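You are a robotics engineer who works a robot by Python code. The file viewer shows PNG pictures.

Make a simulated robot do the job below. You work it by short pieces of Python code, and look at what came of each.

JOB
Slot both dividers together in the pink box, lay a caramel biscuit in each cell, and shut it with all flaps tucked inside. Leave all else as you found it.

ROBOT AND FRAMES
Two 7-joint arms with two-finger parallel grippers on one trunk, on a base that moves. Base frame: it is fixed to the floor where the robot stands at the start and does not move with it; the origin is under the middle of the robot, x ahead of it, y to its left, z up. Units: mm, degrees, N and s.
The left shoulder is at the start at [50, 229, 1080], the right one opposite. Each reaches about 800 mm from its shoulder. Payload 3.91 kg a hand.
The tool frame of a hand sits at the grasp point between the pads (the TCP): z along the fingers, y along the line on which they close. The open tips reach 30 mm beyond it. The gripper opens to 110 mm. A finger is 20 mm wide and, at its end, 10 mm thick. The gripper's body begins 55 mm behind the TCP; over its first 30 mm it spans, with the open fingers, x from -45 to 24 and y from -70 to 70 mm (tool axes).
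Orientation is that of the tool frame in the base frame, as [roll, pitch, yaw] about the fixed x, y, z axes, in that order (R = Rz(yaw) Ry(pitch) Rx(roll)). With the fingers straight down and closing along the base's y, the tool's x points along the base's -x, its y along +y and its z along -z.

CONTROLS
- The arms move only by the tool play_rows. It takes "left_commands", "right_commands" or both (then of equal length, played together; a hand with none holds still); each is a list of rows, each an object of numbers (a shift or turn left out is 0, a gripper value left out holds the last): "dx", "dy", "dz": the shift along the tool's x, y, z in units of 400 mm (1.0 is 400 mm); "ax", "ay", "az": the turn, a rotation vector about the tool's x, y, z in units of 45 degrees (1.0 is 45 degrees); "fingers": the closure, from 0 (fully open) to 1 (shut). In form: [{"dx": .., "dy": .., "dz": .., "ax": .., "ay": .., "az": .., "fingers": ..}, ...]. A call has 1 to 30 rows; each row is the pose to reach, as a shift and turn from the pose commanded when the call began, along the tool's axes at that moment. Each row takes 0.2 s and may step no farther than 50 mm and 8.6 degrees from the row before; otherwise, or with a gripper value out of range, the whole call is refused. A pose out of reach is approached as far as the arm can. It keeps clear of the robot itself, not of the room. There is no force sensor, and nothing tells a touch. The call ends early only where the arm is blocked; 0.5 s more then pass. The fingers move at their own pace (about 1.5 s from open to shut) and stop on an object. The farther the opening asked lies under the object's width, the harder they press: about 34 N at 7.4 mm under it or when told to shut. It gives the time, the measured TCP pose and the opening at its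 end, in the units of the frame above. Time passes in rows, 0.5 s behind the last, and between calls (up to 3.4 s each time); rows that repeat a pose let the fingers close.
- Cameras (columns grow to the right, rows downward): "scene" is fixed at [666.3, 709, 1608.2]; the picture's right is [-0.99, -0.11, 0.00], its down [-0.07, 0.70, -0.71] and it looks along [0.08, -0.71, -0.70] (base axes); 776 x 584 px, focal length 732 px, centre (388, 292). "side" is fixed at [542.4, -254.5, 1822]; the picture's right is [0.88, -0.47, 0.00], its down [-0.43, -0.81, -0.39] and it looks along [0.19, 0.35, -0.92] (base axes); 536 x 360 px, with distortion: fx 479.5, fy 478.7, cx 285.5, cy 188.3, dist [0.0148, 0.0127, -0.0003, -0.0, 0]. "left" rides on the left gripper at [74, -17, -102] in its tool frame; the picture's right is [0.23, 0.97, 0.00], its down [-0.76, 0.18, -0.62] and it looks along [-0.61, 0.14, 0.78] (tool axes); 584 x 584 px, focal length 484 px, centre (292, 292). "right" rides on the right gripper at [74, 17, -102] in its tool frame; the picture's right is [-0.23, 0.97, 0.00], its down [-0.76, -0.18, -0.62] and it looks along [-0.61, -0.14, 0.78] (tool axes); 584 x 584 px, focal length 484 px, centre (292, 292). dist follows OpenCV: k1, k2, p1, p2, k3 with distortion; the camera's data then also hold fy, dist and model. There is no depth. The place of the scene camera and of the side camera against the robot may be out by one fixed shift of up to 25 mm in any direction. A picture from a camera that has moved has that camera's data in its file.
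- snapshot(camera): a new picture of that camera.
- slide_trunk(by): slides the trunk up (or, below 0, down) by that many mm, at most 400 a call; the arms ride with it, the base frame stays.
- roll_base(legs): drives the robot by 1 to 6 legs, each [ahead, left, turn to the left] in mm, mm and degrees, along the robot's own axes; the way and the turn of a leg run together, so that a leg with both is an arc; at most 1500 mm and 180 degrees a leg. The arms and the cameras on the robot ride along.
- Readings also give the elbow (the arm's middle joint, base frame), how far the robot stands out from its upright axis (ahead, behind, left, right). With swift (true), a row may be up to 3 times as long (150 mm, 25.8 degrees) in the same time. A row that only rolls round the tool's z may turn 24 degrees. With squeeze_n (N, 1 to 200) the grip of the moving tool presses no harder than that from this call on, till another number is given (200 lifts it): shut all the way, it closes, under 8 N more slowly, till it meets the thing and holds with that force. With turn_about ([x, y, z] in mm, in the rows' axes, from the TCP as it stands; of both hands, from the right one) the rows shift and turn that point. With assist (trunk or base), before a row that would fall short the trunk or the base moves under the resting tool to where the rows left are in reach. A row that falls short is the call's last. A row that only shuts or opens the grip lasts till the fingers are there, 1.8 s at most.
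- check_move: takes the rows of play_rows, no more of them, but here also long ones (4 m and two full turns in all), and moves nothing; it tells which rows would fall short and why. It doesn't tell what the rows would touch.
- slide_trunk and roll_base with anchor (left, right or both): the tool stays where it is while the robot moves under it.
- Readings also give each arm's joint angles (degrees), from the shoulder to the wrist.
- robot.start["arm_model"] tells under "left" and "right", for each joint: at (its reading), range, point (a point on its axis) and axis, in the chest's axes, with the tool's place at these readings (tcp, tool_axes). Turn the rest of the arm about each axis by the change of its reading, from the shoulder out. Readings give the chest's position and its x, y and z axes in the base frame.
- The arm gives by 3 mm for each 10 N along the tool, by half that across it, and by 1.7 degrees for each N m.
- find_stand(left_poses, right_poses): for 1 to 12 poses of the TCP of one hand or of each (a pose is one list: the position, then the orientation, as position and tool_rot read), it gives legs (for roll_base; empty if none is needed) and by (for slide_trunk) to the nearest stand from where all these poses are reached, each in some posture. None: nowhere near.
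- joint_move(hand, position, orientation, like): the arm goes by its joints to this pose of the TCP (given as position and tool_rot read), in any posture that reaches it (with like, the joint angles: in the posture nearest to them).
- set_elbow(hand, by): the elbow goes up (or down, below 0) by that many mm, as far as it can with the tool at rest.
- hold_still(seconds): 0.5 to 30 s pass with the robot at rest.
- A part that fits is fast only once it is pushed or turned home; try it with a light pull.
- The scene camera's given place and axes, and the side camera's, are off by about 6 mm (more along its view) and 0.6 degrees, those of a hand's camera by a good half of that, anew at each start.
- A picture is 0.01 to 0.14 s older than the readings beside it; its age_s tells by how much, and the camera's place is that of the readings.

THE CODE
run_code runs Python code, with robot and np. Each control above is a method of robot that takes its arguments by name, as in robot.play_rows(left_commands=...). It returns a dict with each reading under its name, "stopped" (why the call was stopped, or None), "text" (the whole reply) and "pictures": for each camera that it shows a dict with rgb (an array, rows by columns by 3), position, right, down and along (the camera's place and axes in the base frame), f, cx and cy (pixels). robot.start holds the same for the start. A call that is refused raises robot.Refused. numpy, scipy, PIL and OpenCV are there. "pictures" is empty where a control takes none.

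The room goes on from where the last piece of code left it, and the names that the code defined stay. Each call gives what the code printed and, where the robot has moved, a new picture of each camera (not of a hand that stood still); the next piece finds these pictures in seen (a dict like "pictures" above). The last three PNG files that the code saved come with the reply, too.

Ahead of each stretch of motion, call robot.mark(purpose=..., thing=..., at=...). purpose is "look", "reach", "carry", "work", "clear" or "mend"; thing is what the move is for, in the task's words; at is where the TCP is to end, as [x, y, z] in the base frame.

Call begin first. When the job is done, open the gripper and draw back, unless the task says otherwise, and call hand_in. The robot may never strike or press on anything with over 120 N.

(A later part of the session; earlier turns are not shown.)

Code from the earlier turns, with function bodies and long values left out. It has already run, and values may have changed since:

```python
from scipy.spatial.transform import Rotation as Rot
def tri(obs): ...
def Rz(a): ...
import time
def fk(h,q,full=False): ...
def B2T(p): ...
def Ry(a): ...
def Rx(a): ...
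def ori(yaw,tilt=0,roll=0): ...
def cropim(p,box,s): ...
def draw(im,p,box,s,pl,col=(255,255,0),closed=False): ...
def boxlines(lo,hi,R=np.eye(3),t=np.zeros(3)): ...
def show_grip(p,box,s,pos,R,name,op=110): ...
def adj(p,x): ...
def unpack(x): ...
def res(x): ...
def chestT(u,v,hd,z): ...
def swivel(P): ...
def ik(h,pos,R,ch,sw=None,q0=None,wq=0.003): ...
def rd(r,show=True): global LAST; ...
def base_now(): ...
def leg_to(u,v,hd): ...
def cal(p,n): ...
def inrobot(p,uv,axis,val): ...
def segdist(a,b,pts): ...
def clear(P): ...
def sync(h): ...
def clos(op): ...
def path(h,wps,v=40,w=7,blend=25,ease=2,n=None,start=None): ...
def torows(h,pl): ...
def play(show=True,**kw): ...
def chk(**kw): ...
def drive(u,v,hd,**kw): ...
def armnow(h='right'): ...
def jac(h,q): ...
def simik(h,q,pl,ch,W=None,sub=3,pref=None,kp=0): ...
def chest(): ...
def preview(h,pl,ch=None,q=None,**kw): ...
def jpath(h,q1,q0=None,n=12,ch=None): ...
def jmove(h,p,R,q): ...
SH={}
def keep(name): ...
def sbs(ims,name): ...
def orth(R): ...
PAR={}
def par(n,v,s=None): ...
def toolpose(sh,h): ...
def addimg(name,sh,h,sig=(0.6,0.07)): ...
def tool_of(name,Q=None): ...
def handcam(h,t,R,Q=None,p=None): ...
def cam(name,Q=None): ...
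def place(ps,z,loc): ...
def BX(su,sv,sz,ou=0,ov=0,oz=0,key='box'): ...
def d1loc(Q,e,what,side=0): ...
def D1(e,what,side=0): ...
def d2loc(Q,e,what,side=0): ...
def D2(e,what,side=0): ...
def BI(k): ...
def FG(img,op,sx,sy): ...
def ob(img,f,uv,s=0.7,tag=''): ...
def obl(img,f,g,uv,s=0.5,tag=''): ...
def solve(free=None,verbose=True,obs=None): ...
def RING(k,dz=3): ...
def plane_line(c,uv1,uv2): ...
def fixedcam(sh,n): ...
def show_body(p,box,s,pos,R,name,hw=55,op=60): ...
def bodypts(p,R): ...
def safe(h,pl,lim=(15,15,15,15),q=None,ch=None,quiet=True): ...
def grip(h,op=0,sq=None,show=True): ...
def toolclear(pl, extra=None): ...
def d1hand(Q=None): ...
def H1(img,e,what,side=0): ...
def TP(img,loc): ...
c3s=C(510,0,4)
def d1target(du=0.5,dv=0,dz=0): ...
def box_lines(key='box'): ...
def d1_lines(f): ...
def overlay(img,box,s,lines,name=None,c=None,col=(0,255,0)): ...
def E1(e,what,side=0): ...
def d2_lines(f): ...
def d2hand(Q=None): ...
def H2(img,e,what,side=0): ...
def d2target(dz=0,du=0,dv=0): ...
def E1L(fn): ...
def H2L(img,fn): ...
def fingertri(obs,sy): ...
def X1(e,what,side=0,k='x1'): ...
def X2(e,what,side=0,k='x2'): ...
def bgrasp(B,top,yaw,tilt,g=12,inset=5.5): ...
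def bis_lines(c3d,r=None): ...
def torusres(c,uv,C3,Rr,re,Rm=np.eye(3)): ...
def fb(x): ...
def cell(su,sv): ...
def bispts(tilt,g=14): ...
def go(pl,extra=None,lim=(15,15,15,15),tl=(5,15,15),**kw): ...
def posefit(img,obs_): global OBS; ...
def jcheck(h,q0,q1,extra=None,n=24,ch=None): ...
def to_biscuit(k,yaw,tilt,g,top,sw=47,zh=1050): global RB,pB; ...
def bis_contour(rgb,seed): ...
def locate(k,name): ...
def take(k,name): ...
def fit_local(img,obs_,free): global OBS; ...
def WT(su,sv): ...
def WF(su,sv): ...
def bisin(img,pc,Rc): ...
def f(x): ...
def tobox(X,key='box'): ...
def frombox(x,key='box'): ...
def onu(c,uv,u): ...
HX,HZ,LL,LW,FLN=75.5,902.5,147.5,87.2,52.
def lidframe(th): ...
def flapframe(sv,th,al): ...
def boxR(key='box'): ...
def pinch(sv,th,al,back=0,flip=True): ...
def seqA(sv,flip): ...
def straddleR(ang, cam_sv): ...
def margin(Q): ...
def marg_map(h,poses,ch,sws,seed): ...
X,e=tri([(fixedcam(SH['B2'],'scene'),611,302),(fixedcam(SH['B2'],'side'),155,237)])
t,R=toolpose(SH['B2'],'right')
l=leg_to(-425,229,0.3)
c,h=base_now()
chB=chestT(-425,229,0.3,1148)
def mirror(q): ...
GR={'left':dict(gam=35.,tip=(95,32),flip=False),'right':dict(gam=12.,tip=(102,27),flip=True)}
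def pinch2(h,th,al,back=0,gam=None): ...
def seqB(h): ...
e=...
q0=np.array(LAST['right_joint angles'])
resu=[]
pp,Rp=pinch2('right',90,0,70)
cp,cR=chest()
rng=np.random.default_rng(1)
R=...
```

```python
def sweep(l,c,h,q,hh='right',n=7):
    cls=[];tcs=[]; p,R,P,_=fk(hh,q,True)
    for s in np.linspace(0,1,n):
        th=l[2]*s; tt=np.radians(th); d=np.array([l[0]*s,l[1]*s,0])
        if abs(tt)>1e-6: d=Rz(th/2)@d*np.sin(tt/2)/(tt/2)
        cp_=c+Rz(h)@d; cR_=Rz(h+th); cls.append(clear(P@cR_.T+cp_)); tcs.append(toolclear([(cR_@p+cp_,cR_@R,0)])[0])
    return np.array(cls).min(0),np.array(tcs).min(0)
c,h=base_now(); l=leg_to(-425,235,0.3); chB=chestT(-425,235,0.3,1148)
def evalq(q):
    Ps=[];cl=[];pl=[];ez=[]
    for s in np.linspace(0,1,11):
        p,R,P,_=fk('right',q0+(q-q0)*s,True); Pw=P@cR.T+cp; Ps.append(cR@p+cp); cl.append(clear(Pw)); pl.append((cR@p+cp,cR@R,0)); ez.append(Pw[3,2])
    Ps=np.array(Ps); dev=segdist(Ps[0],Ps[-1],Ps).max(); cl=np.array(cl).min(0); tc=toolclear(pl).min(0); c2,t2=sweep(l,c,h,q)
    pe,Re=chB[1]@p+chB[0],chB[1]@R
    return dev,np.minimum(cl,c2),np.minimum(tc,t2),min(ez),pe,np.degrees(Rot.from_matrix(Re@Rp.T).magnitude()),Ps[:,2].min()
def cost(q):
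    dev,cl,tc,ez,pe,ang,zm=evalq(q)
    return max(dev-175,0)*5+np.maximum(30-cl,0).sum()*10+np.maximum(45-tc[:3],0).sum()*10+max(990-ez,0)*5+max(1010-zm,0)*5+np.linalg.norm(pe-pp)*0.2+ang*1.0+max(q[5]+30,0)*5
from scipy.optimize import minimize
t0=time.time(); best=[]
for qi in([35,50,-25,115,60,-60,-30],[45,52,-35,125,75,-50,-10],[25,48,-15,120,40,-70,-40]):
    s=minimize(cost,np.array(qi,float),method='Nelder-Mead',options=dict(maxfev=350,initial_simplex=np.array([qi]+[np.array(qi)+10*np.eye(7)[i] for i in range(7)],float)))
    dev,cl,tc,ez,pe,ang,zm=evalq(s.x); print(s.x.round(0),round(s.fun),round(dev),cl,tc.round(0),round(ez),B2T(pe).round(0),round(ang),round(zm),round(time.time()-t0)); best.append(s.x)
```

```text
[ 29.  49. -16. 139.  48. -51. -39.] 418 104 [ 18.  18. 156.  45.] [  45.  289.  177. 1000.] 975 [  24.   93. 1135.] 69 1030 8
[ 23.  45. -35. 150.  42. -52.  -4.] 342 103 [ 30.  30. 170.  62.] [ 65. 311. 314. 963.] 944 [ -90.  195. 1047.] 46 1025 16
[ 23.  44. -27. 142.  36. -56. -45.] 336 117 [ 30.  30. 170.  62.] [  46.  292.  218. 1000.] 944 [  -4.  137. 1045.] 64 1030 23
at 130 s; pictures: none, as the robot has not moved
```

```python
for bu,bv,hd in[(-425,285,0.3),(-415,280,5),(-435,285,-4)]:
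  ch=chestT(bu,bv,hd,1148)
  for hh in('right','left'):
    for sw in(-60,-45,-30):
        pl=seqB(hh); q,e,P,s=ik(hh,pl[0][0],pl[0][1],ch,sw,[80,25,-45,50,86,-100,-65])
        o=simik(hh,q,pl,ch,sub=1); Q=np.array([x[0] for x in o]); m=margin(Q)
        print(bu,bv,hd,hh,sw,round(e,1),round(max(x[2] for x in o),1),m.round(0),Q[0].round(0),Q[-3].round(0),B2T(o[-3][1][3]).round(0))
```

```text
-425 285 0.3 right -60 0.0 0.0 [72. 38. 97. 17. 92.  3. 93.] [  79.   22.  -26.   43.   72. -112.  -73.] [ 13.  31. -48. 119. -52. -59.  79.] [-300.  -90.  884.]
-425 285 0.3 right -45 0.0 0.0 [87. 48. 74. 17. 78.  9. 80.] [  83.   26.  -41.   43.   86. -106.  -72.] [ 32.  40. -71. 119. -47. -73.  92.] [-236. -129.  940.]
-425 285 0.3 right -30 0.0 0.0 [83. 52. 51. 17. 64. 14. 69.] [  87.   30.  -58.   43.  100. -101.  -72.] [ 51.  42. -93. 119. -41. -84. 103.] [-184. -137.  995.]
-425 285 0.3 left -60 0.0 0.0 [93. 23. 70. 29. 94.  6. 88.] [  77.   12.  -28.   50.   70. -107.  -61.] [ 33.  18. -73. 108. -51. -80.  84.] [-207.  592.  899.]
-425 285 0.3 left -45 0.0 0.0 [89. 32. 53. 29. 80. 11. 77.] [  81.   17.  -42.   50.   84. -100.  -59.] [ 49.  20. -90. 108. -41. -91.  95.] [-151.  603.  953.]
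-425 285 0.3 left -30 0.0 0.0 [84. 38. 37. 29. 66.  6. 64.] [ 86.  21. -58.  50.  98. -94. -59.] [  66.   17. -108.  108.  -28. -100.  108.] [-104.  590. 1018.]
-415 280 5 right -60 0.0 0.0 [69. 44. 96. 13. 89.  1. 90.] [  72.   30.  -22.   57.   75. -114.  -66.] [  9.  36. -48. 124. -54. -65.  82.] [-275. -108.  894.]
-415 280 5 right -45 0.0 0.0 [90. 56. 73. 13. 75.  8. 79.] [  76.   36.  -37.   57.   89. -107.  -65.] [ 29.  45. -70. 124. -49. -78.  93.] [-210. -137.  946.]
-415 280 5 right -30 0.0 0.0 [87. 62. 51. 13. 62. 15. 69.] [  83.   41.  -54.   57.  102. -100.  -65.] [ 48.  47. -92. 124. -43. -89. 103.] [-159. -140.  996.]
-415 280 5 left -60 0.0 0.0 [91. 18. 68. 30. 94.  7. 89.] [  79.    6.  -29.   45.   70. -106.  -63.] [ 34.  15. -75. 107. -51. -77.  83.] [-219.  588.  897.]
-415 280 5 left -45 0.0 0.0 [87. 27. 52. 30. 80. 12. 77.] [  83.   11.  -43.   45.   84. -100.  -62.] [ 50.  17. -92. 107. -41. -89.  95.] [-161.  602.  952.]
-415 280 5 left -30 0.0 0.0 [83. 33. 35. 30. 66.  8. 63.] [ 87.  14. -58.  45.  98. -94. -62.] [  67.   14. -109.  107.  -28.  -99.  109.] [-113.  591. 1020.]
-435 285 -4 right -60 0.0 0.0 [75. 33. 96. 17. 96.  8. 87.] [  90.   11.  -30.   19.   68. -107.  -85.] [ 16.  26. -49. 115. -50. -55.  76.] [-319.  -73.  877.]
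-435 285 -4 right -45 0.0 0.0 [78. 36. 74. 17. 81. 11. 81.] [  92.   13.  -45.   19.   83. -104.  -84.] [ 34.  35. -71. 115. -46. -69.  91.] [-258. -119.  932.]
-435 285 -4 right -30 0.0 0.0 [76. 38. 51. 17. 66. 13. 69.] [  94.   15.  -60.   19.   97. -102.  -84.] [ 53.  37. -93. 115. -39. -80. 103.] [-206. -132.  993.]
-435 285 -4 left -60 0.0 0.0 [94. 27. 73. 28. 93.  5. 88.] [  76.   17.  -26.   53.   71. -108.  -59.] [ 32.  21. -71. 110. -51. -81.  84.] [-201.  594.  901.]
-435 285 -4 left -45 0.0 0.0 [91. 37. 56. 28. 79. 10. 77.] [  79.   23.  -41.   53.   85. -101.  -58.] [ 48.  24. -88. 110. -41. -92.  95.] [-146.  603.  954.]
-435 285 -4 left -30 0.0 0.0 [85. 43. 39. 28. 66.  5. 64.] [ 85.  27. -57.  53.  98. -94. -58.] [  64.   22. -106.  110.  -29. -101.  108.] [-100.  591. 1016.]
at 130 s; pictures: none, as the robot has not moved
```

```python
STB=(-418,287,0.3); chB=chestT(*STB,1148); l=leg_to(*STB); print(l,sweep(l,c,h,q0),sweep(l,c,h,LAST['left_joint angles'],'left'))
def evalq2(q,ch=chB,qs=None):
    cp,cR=ch; qs=q0 if qs is None else qs; Ps=[];cl=[];pl=[]
    for s in np.linspace(0,1,13):
        p,R,P,_=fk('right',qs+(q-qs)*s,True); Pw=P@cR.T+cp; Ps.append(cR@p+cp); cl.append(clear(Pw)); pl.append((cR@p+cp,cR@R,0))
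    Ps=np.array(Ps); return segdist(Ps[0],Ps[-1],Ps).max(),np.array(cl).min(0),toolclear(pl).min(0),pl[-1],Ps
qpre,_,_,_=ik('right',pp,Rp,chB,-37,[83,26,-45,45,90,-103,-70]); print(qpre)
def cost(q):
    dev,cl,tc,(pe,Re,_),Ps=evalq2(q); vmin=min(B2T(x)[1] for x in Ps)
    return max(dev-170,0)*5+np.maximum(40-cl[:3],0).sum()*10+np.maximum(60-tc[:3],0).sum()*10+max(1010-Ps[:,2].min(),0)*5+max(-200-vmin,0)*5+np.linalg.norm(pe-pp)*0.3+np.degrees(Rot.from_matrix(Re@Rp.T).magnitude())+max(q[5]+35,0)*5+0.3*np.abs(q-qpre)[[0,2]].sum()+max(q[3]-135,0)*10
best=[]
for qi in([60,50,-40,100,75,-60,-30],[55,45,-40,115,80,-70,-20]):
    s=minimize(cost,np.array(qi,float),method='Nelder-Mead',options=dict(maxfev=600,initial_simplex=np.array([qi]+[np.array(qi)+10*np.eye(7)[i] for i in range(7)],float)))
    dev,cl,tc,(pe,Re,_),Ps=evalq2(s.x); print(s.x.round(0),round(s.fun),round(dev),cl,tc.round(0),B2T(pe).round(0),round(np.degrees(Rot.from_matrix(Re@Rp.T).magnitude()))); best.append(s.x)
    pl=path('right',[(pp,Rp)],start=(pe,Re,0)); safe('right',pl,q=s.x,ch=chB); print(toolclear(pl).min(0))
jpath('right',best[0],ch=chB,n=8)
```

```text
[87.8271485362981, 299.7254203601719, -69.81433710810032] (array([177., 146., 354.,  83.]), array([ 94.62, 317.44, 230.72, 999.75])) (array([644., 269., 563., 687.]), array([ 203.1 ,  507.16,  660.97, 1040.32]))
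[  83.8    30.    -49.29   46.78   94.15 -103.45  -70.27]
[ 71.  63. -49. 112.  75. -67. -35.] 72 170 [171. 247. 429.  16.] [  92.  257.   60. 1000.] [ 116.   43. 1114.] 44
min clear [122. 191. 277.  61.] max err 0.0 q end [  86.   31.  -55.   47.   99. -101.  -71.] sw -31
[  33.91  177.23   92.22 1054.84]
[ 55.  59. -41. 115.  70. -54. -19.] 81 167 [165. 217. 403.  16.] [  61.  242.   60. 1000.] [ 120.   83. 1083.] 46
min clear [119. 191. 277.  69.] max err 0.0 q end [  85.   31.  -52.   47.   96. -103.  -70.] sw -35
[  32.3   177.23   95.53 1037.46]
[ -91.    5. 1030.] z-axis [ 0.03 -0.08 -1.  ] elb [-293. -169. 1347.] wr [ -97.   20. 1219.] [280. 284. 489.  99.]
[ -64.   49. 1066.] z-axis [ 0.19  0.41 -0.89] elb [-333. -200. 1318.] wr [-100.  -28. 1236.] [253. 313. 506.  68.]
[ -19.   64. 1137.] z-axis [ 0.45  0.7  -0.55] elb [-360. -224. 1278.] wr [-105.  -69. 1241.] [232. 339. 521.  44.]
[  27.   35. 1209.] z-axis [ 0.69  0.71 -0.14] elb [-370. -241. 1232.] wr [-105.  -99. 1236.] [214. 355. 527.  27.]
[  66.  -21. 1249.] z-axis [0.86 0.49 0.12] elb [-364. -250. 1186.] wr [ -98. -115. 1226.] [196. 356. 522.  18.]
[ 100.  -68. 1242.] z-axis [0.96 0.25 0.13] elb [-341. -251. 1147.] wr [ -82. -116. 1217.] [179. 342. 504.  17.]
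[ 128.  -72. 1200.] z-axis [ 0.99  0.15 -0.07] elb [-305. -245. 1118.] wr [ -59. -100. 1213.] [171. 315. 478.  23.]
[ 138.  -28. 1150.] z-axis [ 0.91  0.21 -0.36] elb [-261. -231. 1105.] wr [ -34.  -69. 1219.] [176. 281. 450.  37.]
[ 116.   43. 1114.] z-axis [ 0.68  0.36 -0.64] elb [-214. -209. 1109.] wr [ -13.  -25. 1235.] [186. 247. 429.  59.]
at 130 s; pictures: none, as the robot has not moved
```

```python
robot.mark(purpose='reach',thing='side flaps of the pink box',at=[float(x) for x in pinch2('right',90,0)[0]])
r=drive(-418,295,0.3); armnow()
q0=np.array(LAST['right_joint angles']); qm=best[0].copy()
dev,cl,tc,(pe,Re,_),Ps=evalq2(qm,chest()); print(dev,cl,tc,B2T(pe))
if dev<190 and cl[3]>12 and cl[:3].min()>40 and tc[:3].min()>40: r=jmove('right',pe,Re,qm); armnow()
```

```text
t 133.6 stopped None
left T [  10.34  515.   1070.8 ] rot [180.0, 0.1, -157.4] op 109.9 q [82.2, 46.3, -58.6, 107.3, 92.5, -116.1, 60.1] elb [-140.  739. 1126.]
right T [ -92.94   11.56 1029.2 ] rot [180.0, 5.0, 132.3] op 89.9 q [-15.0, 131.6, 17.7, 132.5, -64.2, 65.4, -60.4] elb [-296. -158. 1346.]
base T [-418.52  299.29] 0.0 chest [-418.16  298.6  1146.2 ] out [473.0, 295.0, 513.0, 530.0]
shoulder [-369.   69. 1146.] wrist [ -99.   29. 1218.] swivel 38 d 282 clear bottle,lid,bag,wall [287. 282. 490. 110.]
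170.05810755330705 [177. 243. 429.  27.] [ 89.08 256.93  64.07 998.48] [ 114.11   50.54 1112.12]
t 137.6 stopped None
left T [  10.7   515.07 1070.9 ] rot [180.0, 0.1, -157.4] op 109.9 q [82.8, 46.2, -58.8, 107.1, 92.9, -116.3, 60.2] elb [-138.  735. 1126.]
right T [ 114.07   51.9  1113.  ] rot [-136.1, 27.2, -65.0] op 89.9 q [83.4, 66.0, -64.9, 112.1, 78.6, -61.0, -33.4] elb [-227. -208. 1138.]
base T [-418.57  299.42] -0.1 chest [-416.91  297.97 1143.8 ] out [594.0, 295.0, 513.0, 573.0]
meas-cmd [-0.05  1.37  0.88] [0.1  0.22 0.06]
shoulder [-368.   69. 1144.] wrist [ -15.  -17. 1233.] swivel -13 d 374 clear bottle,lid,bag,wall [196. 243. 428.  61.]
at 138 s; pictures: scene, right, left, side
```

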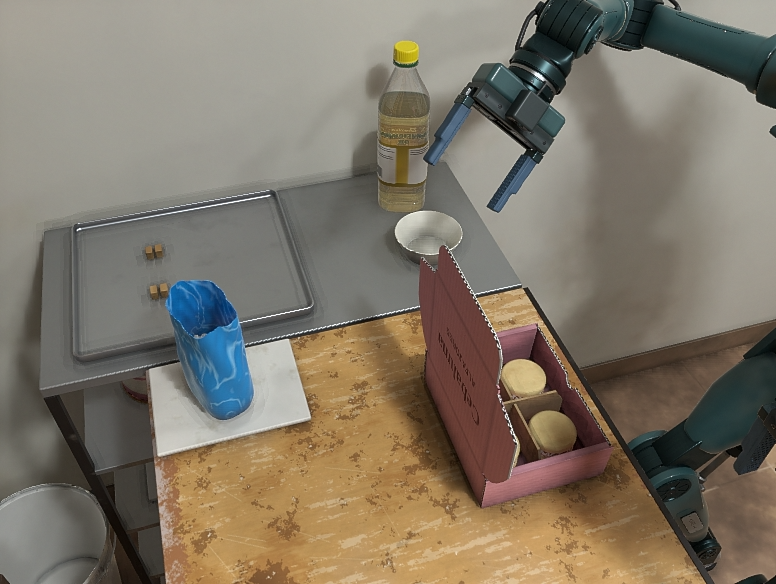

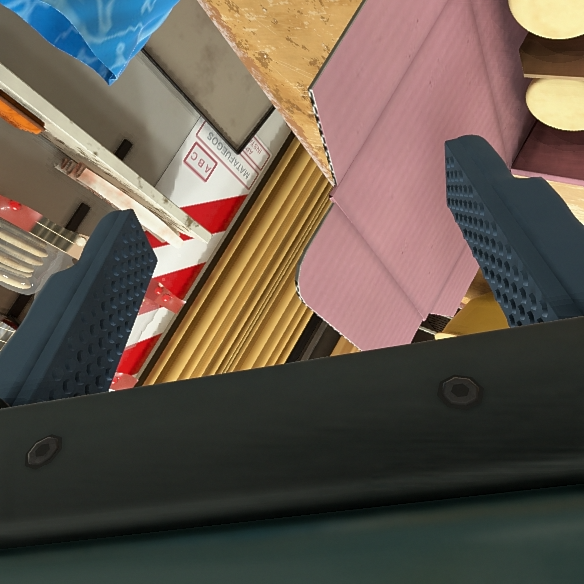

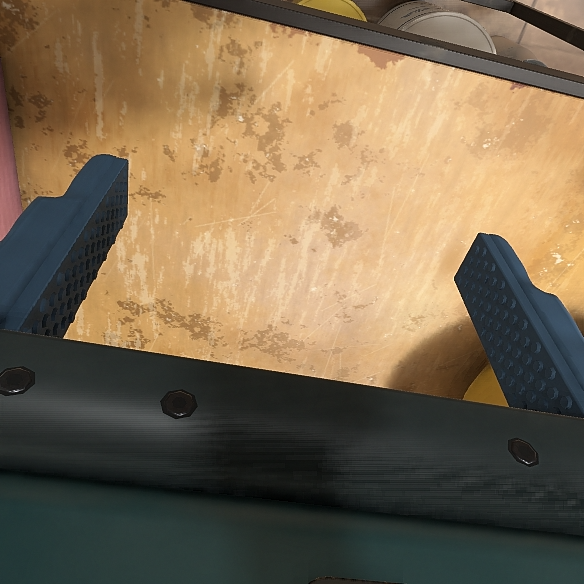

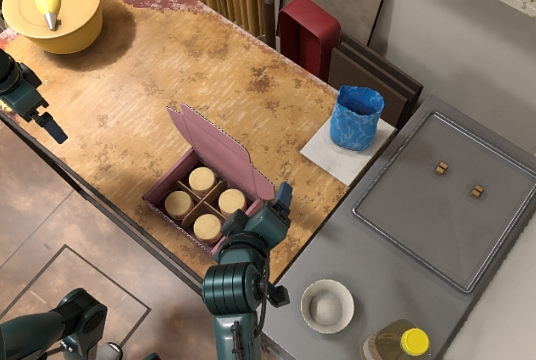

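```python
keep('D2')
def sw_of(h,s): return s if h=='right' else (180-s+180)%360-180
def simrep(h,pl,q=None,every=None):
    o=simik(h,LAST[h+'_joint angles'] if q is None else q,pl,chest(),sub=2); Q=np.array([x[0] for x in o])
    print(h,'err',round(max(x[2] for x in o),1),'margin',margin(Q).round(0),'q end',Q[-1].round(0),'sw',round(sw_of(h,o[-1][3])),'elb',B2T(o[-1][1][3]).round(0),'clear',np.array([clear(x[1]) for x in o]).min(0)); return Q[-1]
def both(wl,wr,**kw):
    n=max(len(path('left',wl,**kw)),len(path('right',wr,**kw)))
    return path('left',wl,n=n,**kw),path('right',wr,n=n,**kw)
pl_l,pl_r=both([pinch2('left',90,0,110)+(40,),pinch2('left',90,0,65)+(26,)],[pinch2('right',90,0,95)+(40,),pinch2('right',90,0,65)+(26,)],v=[36,22])
print(len(pl_l))
for hh,pl in(('left',pl_l),('right',pl_r)):
    print(toolclear(pl).min(0)); q=simrep(hh,pl); simrep(hh,seqB(hh)[1:-2],q)
chk(left=pl_l,right=pl_r)
```

```text
18
[  29.36  342.52  596.47 1040.94]
left err 0.0 margin [ 84.  44.  87.  37.  69.  -0. 114.] q end [ 83.  21. -53.  54.  94. -95. -56.] sw -34 elb [ -71.  620. 1121.] clear [696. 199. 450. 888.]
left err 0.0 margin [89. 35. 42. 30. 71. 14. 67.] q end [  63.   16. -105.  108.  -30. -101.  105.] sw -10 elb [-100.  595. 1000.] clear [482. 129. 400. 840.]
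[  28.97  174.72   85.82 1050.74]
right err 0.0 margin [78. 56. 80. 32. 56. 16. 98.] q end [ 90.  33. -67.  45. 108. -98. -73.] sw -21 elb [ -98.  -85. 1153.] clear [129. 187. 274.  61.]
right err 0.0 margin [83. 56. 43. 16. 56. 21. 63.] q end [  61.   44. -104.  122.  -38.  -88.  109.] sw -2 elb [-164. -132. 1023.] clear [133. 128. 230. 113.]
every row is in reach
at 138 s; pictures: scene, side
```

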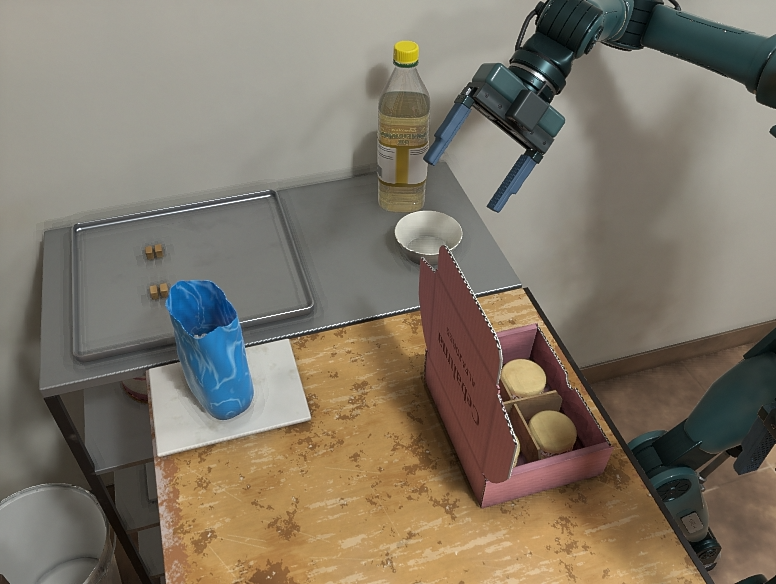

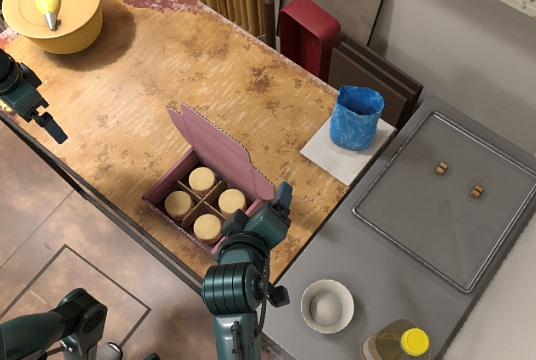

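```python
import inspect
from PIL import Image
pics={}
for n in ['scene','side','left','right']:
    r=robot.snapshot(camera=n); pics[n]=r['pictures'][n]
Image.fromarray(pics['scene']['rgb']).save('s0.png')
Image.fromarray(pics['side']['rgb']).resize((1072,720),Image.LANCZOS).save('s1.png')
Image.fromarray(np.hstack([pics['left']['rgb'],pics['right']['rgb']])).save('s2.png')
for h,pl in(('left',pl_l),('right',pl_r)):
    print(h)
    for p,R,f in pl: print(B2T(p).round(0),tobox(p).round(0),(boxR().T@R)[:,2].round(2),(boxR().T@R)[:,0].round(2),round(110*(1-f)))
```

```text
left
[  13.  514. 1071.] [ -99.  285. 1071.] [ 0.01 -0.01 -1.  ] [-1.    0.03 -0.01] 110
[  23.  509. 1073.] [ -89.  281. 1073.] [ 0.03 -0.04 -1.  ] [-0.99  0.11 -0.04] 105
[  36.  503. 1076.] [ -76.  274. 1076.] [ 0.06 -0.08 -1.  ] [-0.97  0.22 -0.08] 100
[  48.  497. 1079.] [ -64.  268. 1079.] [ 0.08 -0.12 -0.99] [-0.94  0.32 -0.12] 95
[  61.  490. 1082.] [ -51.  262. 1082.] [ 0.1  -0.16 -0.98] [-0.9   0.41 -0.16] 90
[  74.  484. 1085.] [ -38.  256. 1085.] [ 0.12 -0.21 -0.97] [-0.84  0.5  -0.21] 85
[  87.  478. 1088.] [ -25.  249. 1088.] [ 0.12 -0.25 -0.96] [-0.77  0.58 -0.25] 80
[ 100.  472. 1091.] [ -12.  243. 1091.] [ 0.13 -0.3  -0.95] [-0.69  0.65 -0.3 ] 75
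[ 113.  465. 1094.] [   0.  237. 1094.] [ 0.12 -0.35 -0.93] [-0.61  0.71 -0.35] 70
[ 125.  459. 1097.] [  13.  230. 1097.] [ 0.12 -0.39 -0.91] [-0.52  0.76 -0.39] 65
[ 138.  453. 1100.] [  26.  224. 1100.] [ 0.1  -0.43 -0.89] [-0.42  0.8  -0.43] 60
[ 151.  447. 1103.] [  39.  218. 1103.] [ 0.08 -0.48 -0.88] [-0.31  0.82 -0.48] 55
[ 164.  441. 1106.] [  51.  211. 1106.] [ 0.06 -0.51 -0.86] [-0.21  0.83 -0.51] 50
[ 177.  434. 1109.] [  64.  205. 1109.] [ 0.03 -0.55 -0.84] [-0.1   0.83 -0.55] 44
[ 185.  426. 1106.] [  73.  197. 1106.] [ 0.01 -0.57 -0.82] [-0.02  0.82 -0.57] 39
[ 188.  415. 1092.] [  76.  186. 1092.] [ 0.   -0.57 -0.82] [-0.    0.82 -0.57] 32
[ 188.  406. 1080.] [  76.  177. 1080.] [ 0.   -0.57 -0.82] [-0.    0.82 -0.57] 26
[ 188.  403. 1075.] [  75.  174. 1075.] [ 0.   -0.57 -0.82] [ 0.    0.82 -0.57] 26
right
[ 115.   50. 1112.] [   1. -178. 1112.] [ 0.68  0.35 -0.64] [ 0.03 -0.89 -0.46] 90
[ 118.   50. 1112.] [   3. -179. 1112.] [ 0.66  0.37 -0.66] [ 0.03 -0.89 -0.46] 90
[ 122.   49. 1111.] [   7. -180. 1111.] [ 0.63  0.38 -0.68] [ 0.03 -0.88 -0.47] 85
[ 128.   48. 1110.] [  13. -181. 1110.] [ 0.58  0.41 -0.71] [ 0.03 -0.88 -0.48] 81
[ 135.   47. 1109.] [  20. -182. 1109.] [ 0.52  0.43 -0.73] [ 0.03 -0.87 -0.49] 77
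[ 141.   46. 1108.] [  26. -183. 1108.] [ 0.47  0.45 -0.76] [ 0.03 -0.87 -0.5 ] 72
[ 147.   45. 1107.] [  33. -184. 1107.] [ 0.41  0.48 -0.78] [ 0.03 -0.86 -0.51] 68
[ 154.   44. 1106.] [  39. -185. 1106.] [ 0.35  0.5  -0.79] [ 0.03 -0.85 -0.52] 64
[ 160.   43. 1105.] [  46. -186. 1105.] [ 0.29  0.51 -0.81] [ 0.02 -0.85 -0.53] 60
[ 167.   42. 1104.] [  52. -187. 1104.] [ 0.23  0.53 -0.82] [ 0.02 -0.84 -0.54] 55
[ 173.   41. 1103.] [  59. -188. 1103.] [ 0.16  0.55 -0.82] [ 0.02 -0.83 -0.55] 51
[ 180.   40. 1101.] [  65. -189. 1101.] [ 0.1   0.56 -0.82] [ 0.01 -0.83 -0.56] 47
[ 185.   41. 1099.] [  70. -189. 1099.] [ 0.05  0.57 -0.82] [ 0.01 -0.82 -0.57] 43
[ 188.   43. 1093.] [  74. -186. 1093.] [ 0.02  0.57 -0.82] [ 0.   -0.82 -0.57] 38
[ 190.   48. 1087.] [  75. -182. 1087.] [ 0.    0.57 -0.82] [ 0.   -0.82 -0.57] 32
[ 190.   52. 1081.] [  75. -177. 1081.] [-0.    0.57 -0.82] [ 0.   -0.82 -0.57] 27
[ 190.   55. 1077.] [  75. -175. 1077.] [-0.    0.57 -0.82] [ 0.   -0.82 -0.57] 26
[ 190.   56. 1075.] [  76. -174. 1075.] [ 0.    0.57 -0.82] [ 0.   -0.82 -0.57] 26
at 138 s; pictures: s0.png, s1.png, s2.png
```

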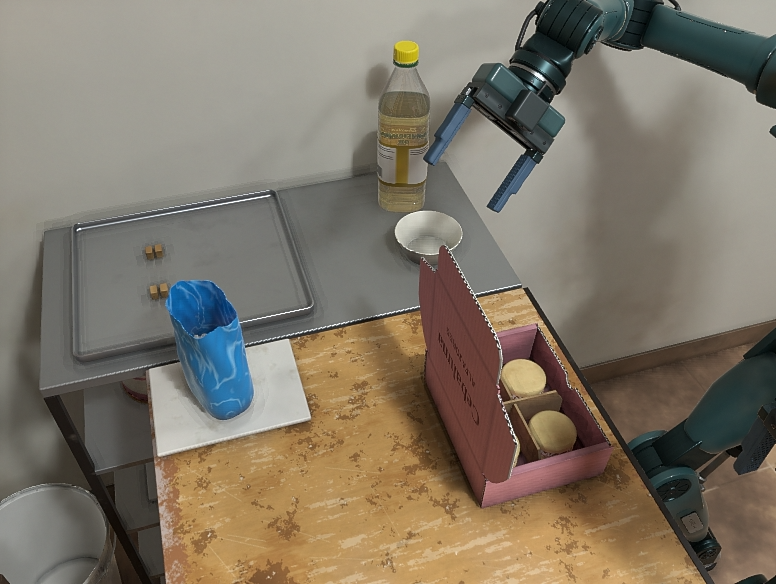

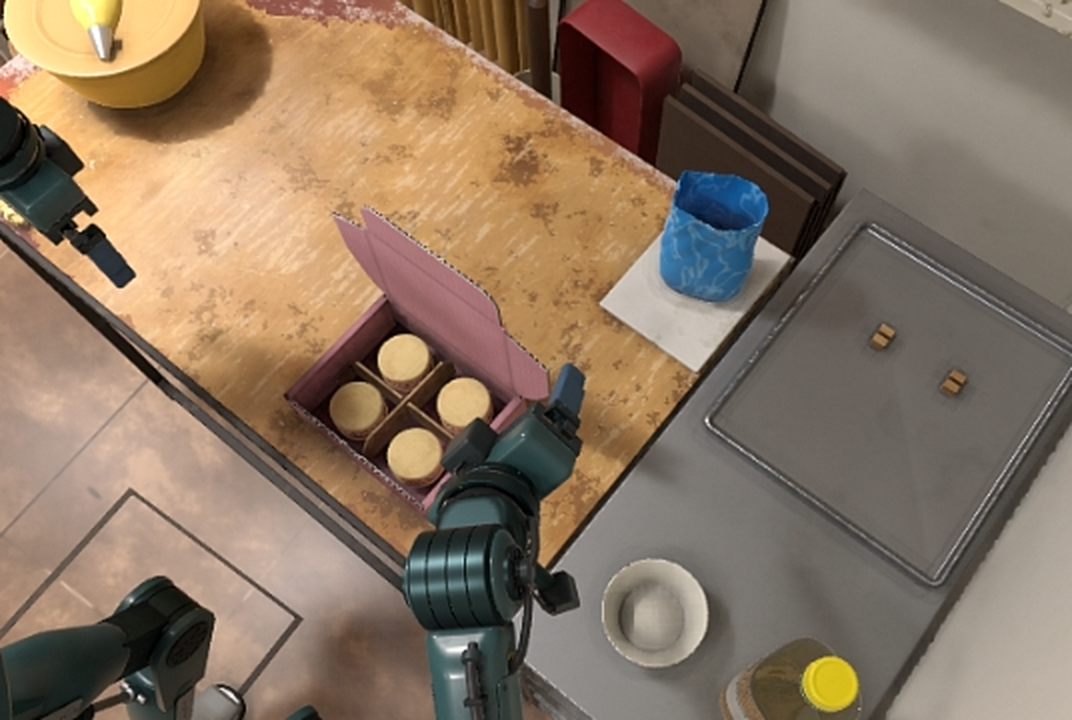

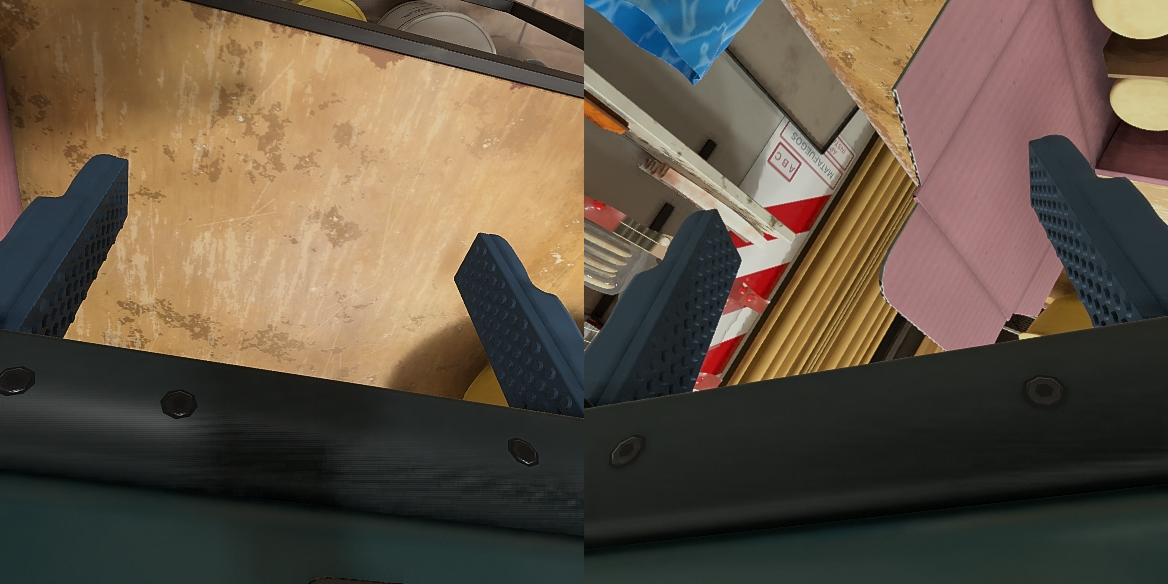

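```python
robot.mark(purpose='reach',thing='side flaps of the pink box',at=[float(x) for x in pinch2('right',90,0)[0]])
r=play(left=pl_l,right=pl_r)
```

```text
t 141.7 stopped None
left T [ 189.34  402.62 1073.9 ] rot [179.9, 35.0, 112.9] op 26.6 q [86.6, 22.6, -62.4, 54.4, 101.8, -90.5, -56.4] elb [ -73.  630. 1140.]
right T [ 190.61   56.09 1075.2 ] rot [179.8, 34.8, -67.0] op 36.1 q [89.3, 32.5, -65.0, 45.3, 106.5, -98.6, -72.8] elb [ -99.  -82. 1151.]
base T [-418.48  299.39] -0.1 chest [-417.28  297.58 1144.5 ] out [665.0, 295.0, 404.0, 448.0]
left meas-cmd [ 1.33 -0.35 -1.42] [ 0.03 -0.08 -0.07]
right meas-cmd [ 0.63  0.5  -0.12] [-0.25  0.07  0.09]
at 142 s; pictures: scene, right, left, side
```

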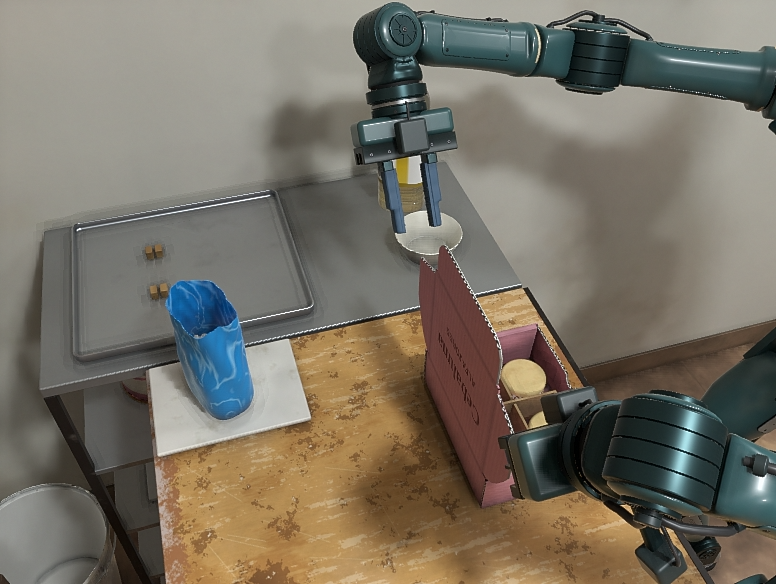

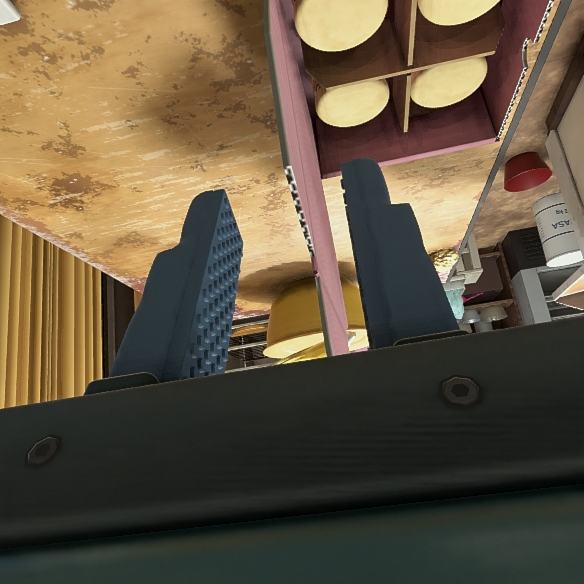

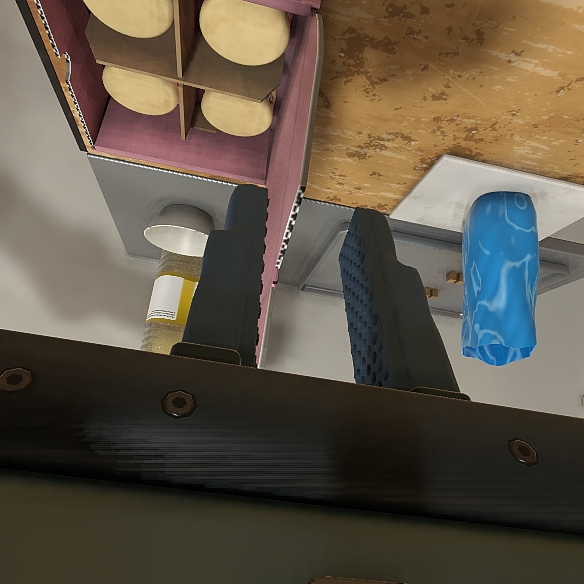

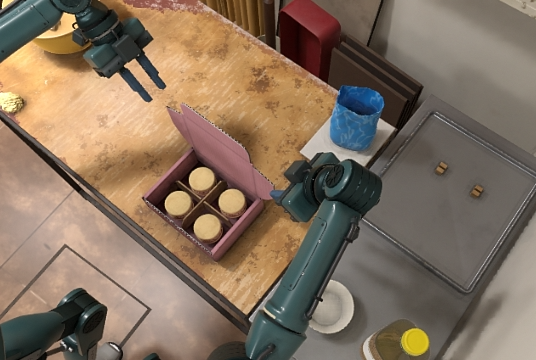

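```python
sh=keep('pre_flap')
OUT=[(0,0),(4,7),(8,15),(21,28),(42,40),(65,48),(123,48),(141,0)]
def lid_lines(th,aL,aR,be,off=0):
    o,es,en=lidframe(th); L=[]
    L.append([o+[0,LW,0],o+[0,LW,0]+LL*es,o+[0,-LW,0]+LL*es,o+[0,-LW,0],o+[0,LW,0]])
    for sv,al in((1,aL),(-1,aR)):
        o2,es2,ed=flapframe(sv,th,al); L.append([o2+s*es2+d*ed for s,d in OUT])
    b=np.radians(be); ef=np.cos(b)*es+np.sin(b)*en; c=o+LL*es
    FO=[(84,0),(84,25),(79,40),(69,49),(58,52),(-58,52),(-69,49),(-79,40),(-84,25),(-84,0)]
    L.append([c+[0,y,0]+d*ef for y,d in FO])
    return [np.array([frombox(p) for p in l]) for l in L]
ims=[]
for h in('left','right'):
    addimg('pf_'+h,sh,h)
    ims.append(overlay('pf_'+h,(150,0,450,400),2.5,box_lines()+lid_lines(90,0,0,0)))
Image.fromarray(np.hstack(ims)).save('a.png')
print(PAR['m_left'],PAR['m_right'])
```

```text
[ 0.48 -4.23 -1.8   0.26  0.11  0.05] [-7.04 -0.76  3.43  0.14 -0.02 -0.2 ]
at 142 s; pictures: a.png
```

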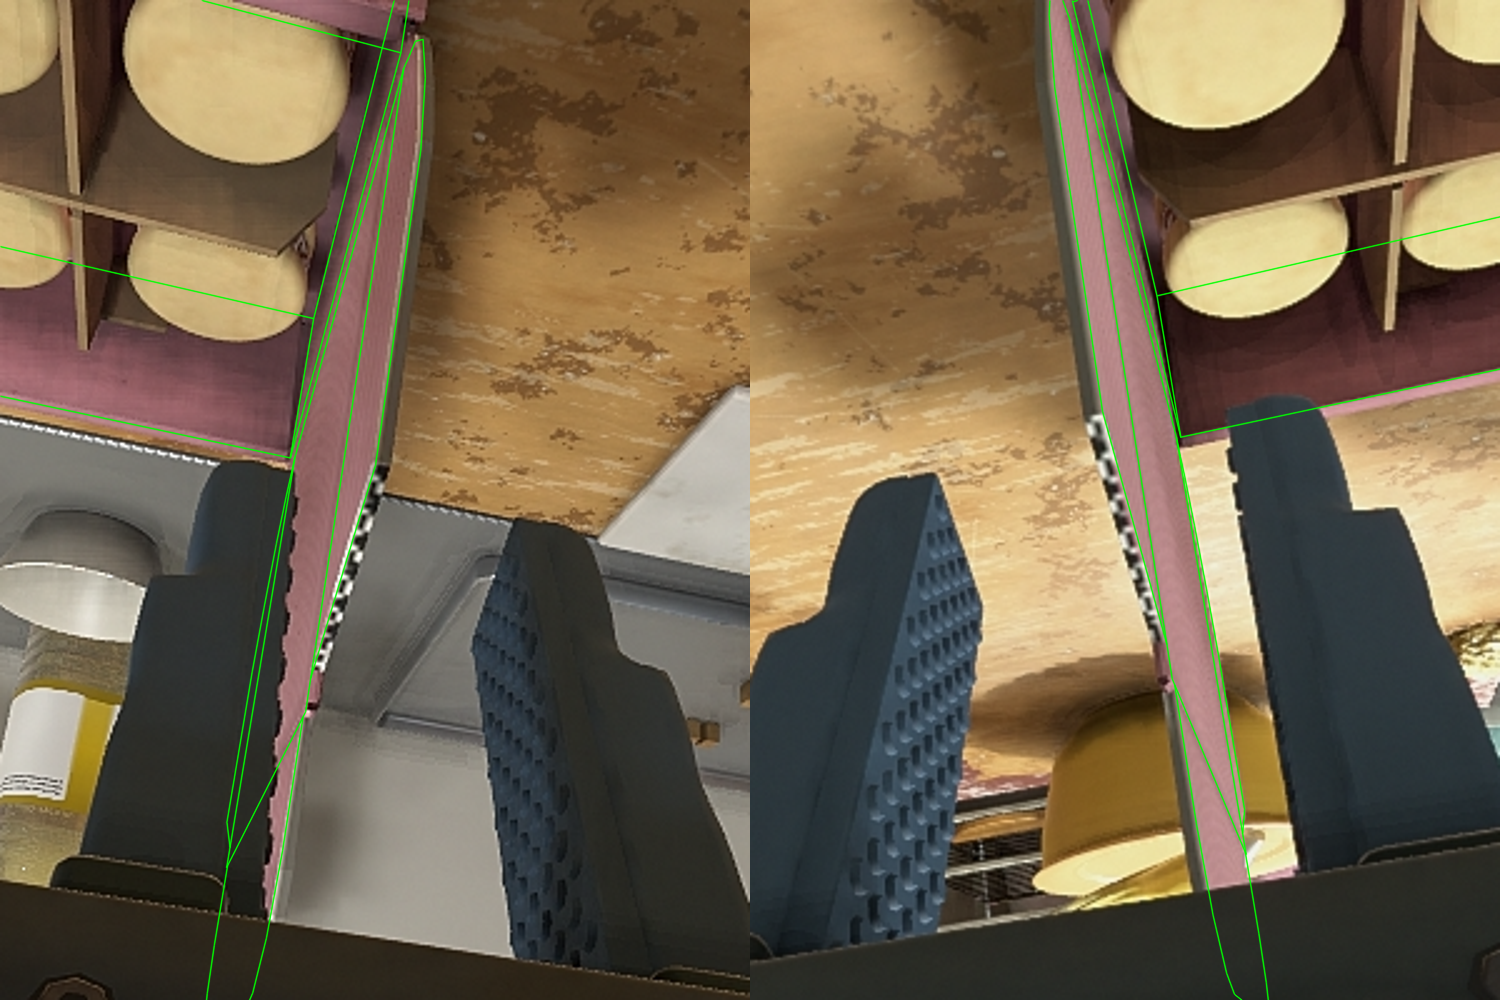

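```python
print({k:np.round(v,2) for k,v in PAR.items() if not k.startswith('pose_')})
def pinch3(h,th,al,back=0,off=1.0):
    # same as pinch2, the TCP on the board's middle plane (off mm outside the inner face)
    sv=1 if h=='left' else -1
    p,R=pinch2(h,th,al,back); o,es,en=lidframe(th)
    return p-boxR()@en*off,R
OFF={'left':0.3,'right':0.8}
wl=[pinch3('left',90,0,0,OFF['left'])+(12,)]; wr=[pinch3('right',90,0,0,OFF['right'])+(12,)]
a,b=both(wl,wr,v=20)
chk(left=a,right=b); print(len(a))
```

```text
{'shift': array([-2.52, -0.88,  2.  ]), 'c_scene': array([ 0.39, -0.97, -3.88,  0.09,  0.59, -0.19]), 'c_side': array([-0.83,  0.82,  4.32,  0.14,  0.12, -0.24]), 'm_left': array([ 0.48, -4.23, -1.8 ,  0.26,  0.11,  0.05]), 'm_right': array([-7.04, -0.76,  3.43,  0.14, -0.02, -0.2 ]), 'box': array([113.5 , 228.85,   0.32]), 'tz': array([840.16]), 'bdim': array([148.18, 180.09,  61.37,   8.77]), 'd1': array([ 493.77, -277.36,    0.87]), 'trz': array([844.02]), 'd1dim': array([167.04,  45.71,   2.76,  24.69,  25.65,  11.89]), 'd2': array([ 513.92, -167.5 ,    0.25]), 'd2dim': array([138.19,  45.42,  26.08,  12.42]), 'b1': array([ 575.01, -144.28]), 'b2': array([ 433.54, -177.58]), 'b3': array([ 343.31, -177.34]), 'b4': array([397.39, -79.92]), 'bis': array([29.49, 29.64]), 'fing': array([ 9.48,  0.77, 29.86]), 'h1': array([  6.82, -46.65,  -0.7 ,   0.09,  -0.03]), 'e1': array([113.87, 227.57,  90.68]), 'h2': array([ 29.06, -50.8 ,  -0.16,  -0.06,  -0.08]), 'sh': array([22.44, 22.12]), 'x1': array([112.62, 228.81,  90.29]), 'x2': array([113.47, 229.04,  -1.07])}
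every row is in reach
6
at 142 s; pictures: scene, side
```

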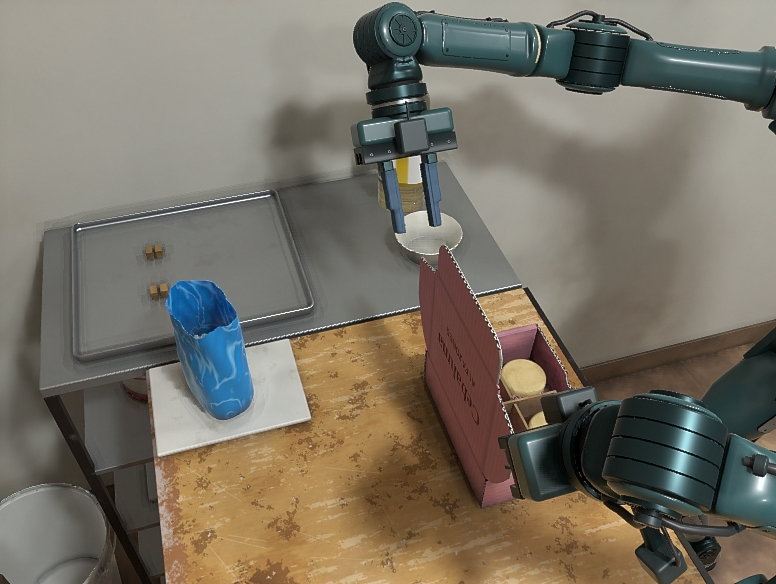

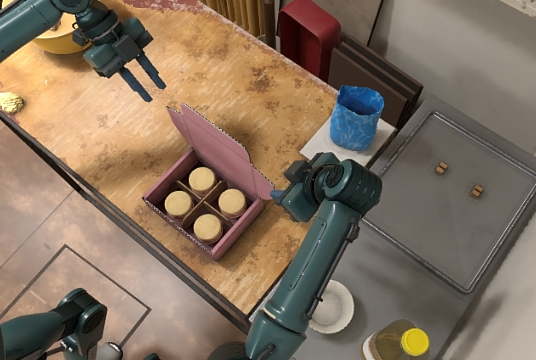

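```python
a=a+[(a[-1][0],a[-1][1],1.0)]; b=b+[(b[-1][0],b[-1][1],1.0)]
r=play(left=a,right=b,squeeze_n=15)
```

```text
t 144.4 stopped None
left T [ 188.1  363.9 1020.8] rot [179.9, 35.1, 113.1] op 2.1 q [81.0, 19.7, -63.4, 56.1, 98.6, -84.4, -55.4] elb [ -70.  617. 1109.]
right T [ 191.32   94.06 1020.6 ] rot [179.9, 35.1, -67.2] op 2.2 q [83.2, 32.1, -66.8, 51.8, 106.6, -90.3, -70.0] elb [ -95.  -80. 1123.]
base T [-418.57  299.42] -0.1 chest [-416.83  298.15 1146.4 ] out [665.0, 295.0, 390.0, 445.0]
left meas-cmd [-0.42 -1.79 -1.27] [-0.06 -0.11  0.13]
right meas-cmd [ 0.75  1.18 -1.47] [ 0.06  0.11 -0.17]
at 144 s; pictures: scene, right, left, side
```

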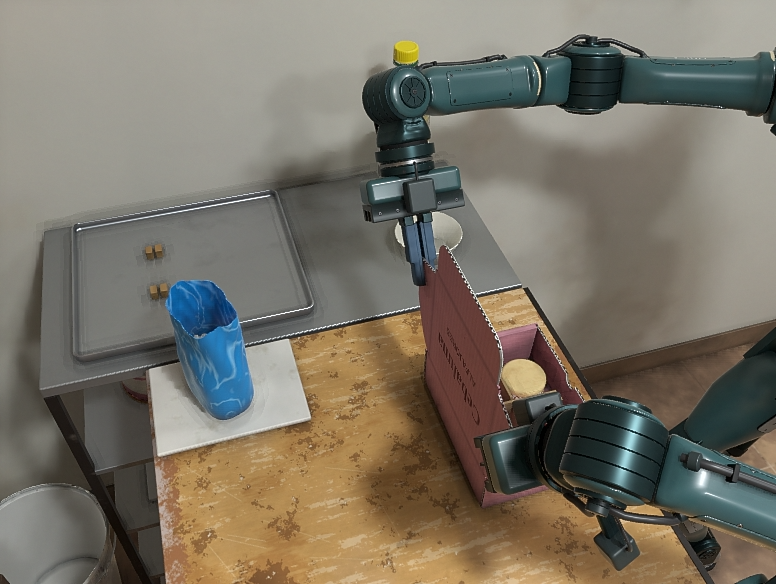

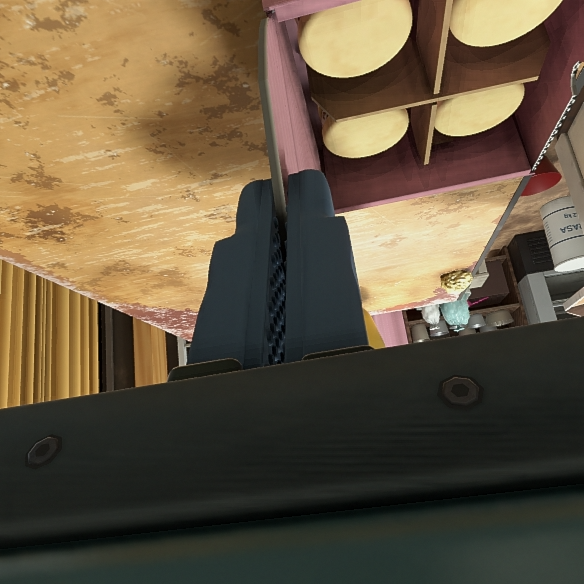

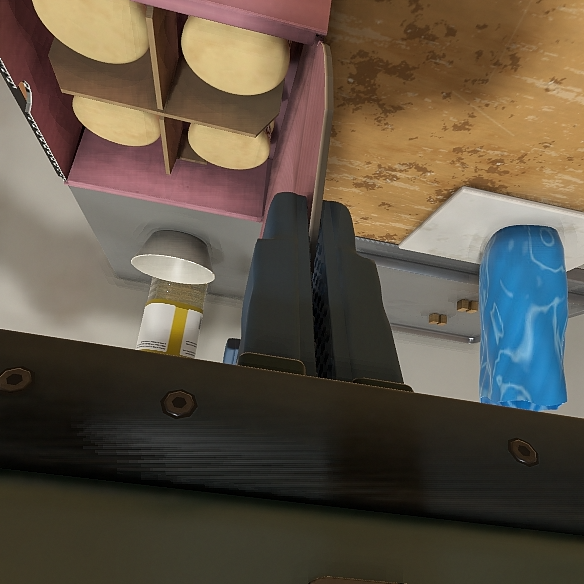

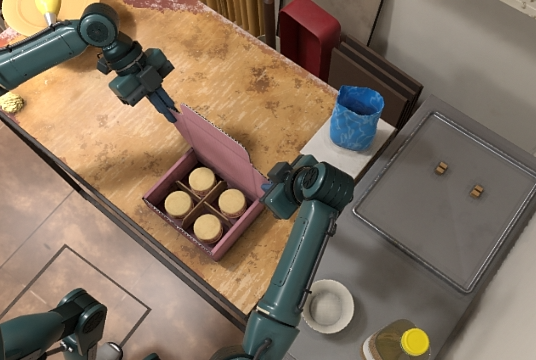

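```python
keep('pinched')
def eased(a0,a1,step):
    n=int(np.ceil(abs(a1-a0)/step))+2
    v=np.ones(n); v[0]=v[-1]=0.35; v[1]=v[-2]=0.75
    return a0+(a1-a0)*np.cumsum(v)/v.sum()
als=eased(0,93,6.5)
a=[pinch3('left',90,al,0,OFF['left'])+(1.0,) for al in als]; b=[pinch3('right',90,al,0,OFF['right'])+(1.0,) for al in als]
print(als.round(1)); chk(left=a,right=b)
simrep('left',a); simrep('right',b)
robot.mark(purpose='work',thing='side flaps of the pink box',at=[float(x) for x in b[-1][0]])
r=play(left=a,right=b)
```

```text
[ 2.1  6.7 12.8 19.  25.1 31.2 37.3 43.4 49.6 55.7 61.8 67.9 74.  80.2 86.3 90.9 93. ]
every row is in reach
left err 0.0 margin [86. 38. 71. 48. 66. 21. 98.] q end [ 84.  15. -76.  91.  50. -94.  74.] sw -13 elb [ -63.  587. 1117.] clear [485. 129. 402. 855.]
right err 0.0 margin [ 85.  57.  69.  40.  58.  26. 105.] q end [ 85.  38. -78. 104.  56. -85.  66.] sw -9 elb [-113. -109. 1128.] clear [134. 127. 233. 114.]
t 148.3 stopped None
left T [ 139.55  312.88 1022.4 ] rot [179.9, 34.8, -154.4] op 2.7 q [83.7, 14.8, -76.3, 91.1, 50.0, -93.4, 73.3] elb [ -62.  585. 1117.]
right T [ 141.71  143.64 1022.1 ] rot [180.0, 35.0, -160.3] op 2.5 q [85.6, 38.3, -78.5, 103.3, 56.6, -85.2, 66.1] elb [-113. -108. 1130.]
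base T [-418.57  299.42] -0.1 chest [-417.34  297.71 1144.6 ] out [585.0, 295.0, 351.0, 470.0]
left meas-cmd [-0.13 -0.74  0.33] [-0.01  0.22 -0.37]
right meas-cmd [ 0.57 -0.74  0.03] [ 0.   -0.   -0.32]
at 148 s; pictures: scene, right, left, side
```

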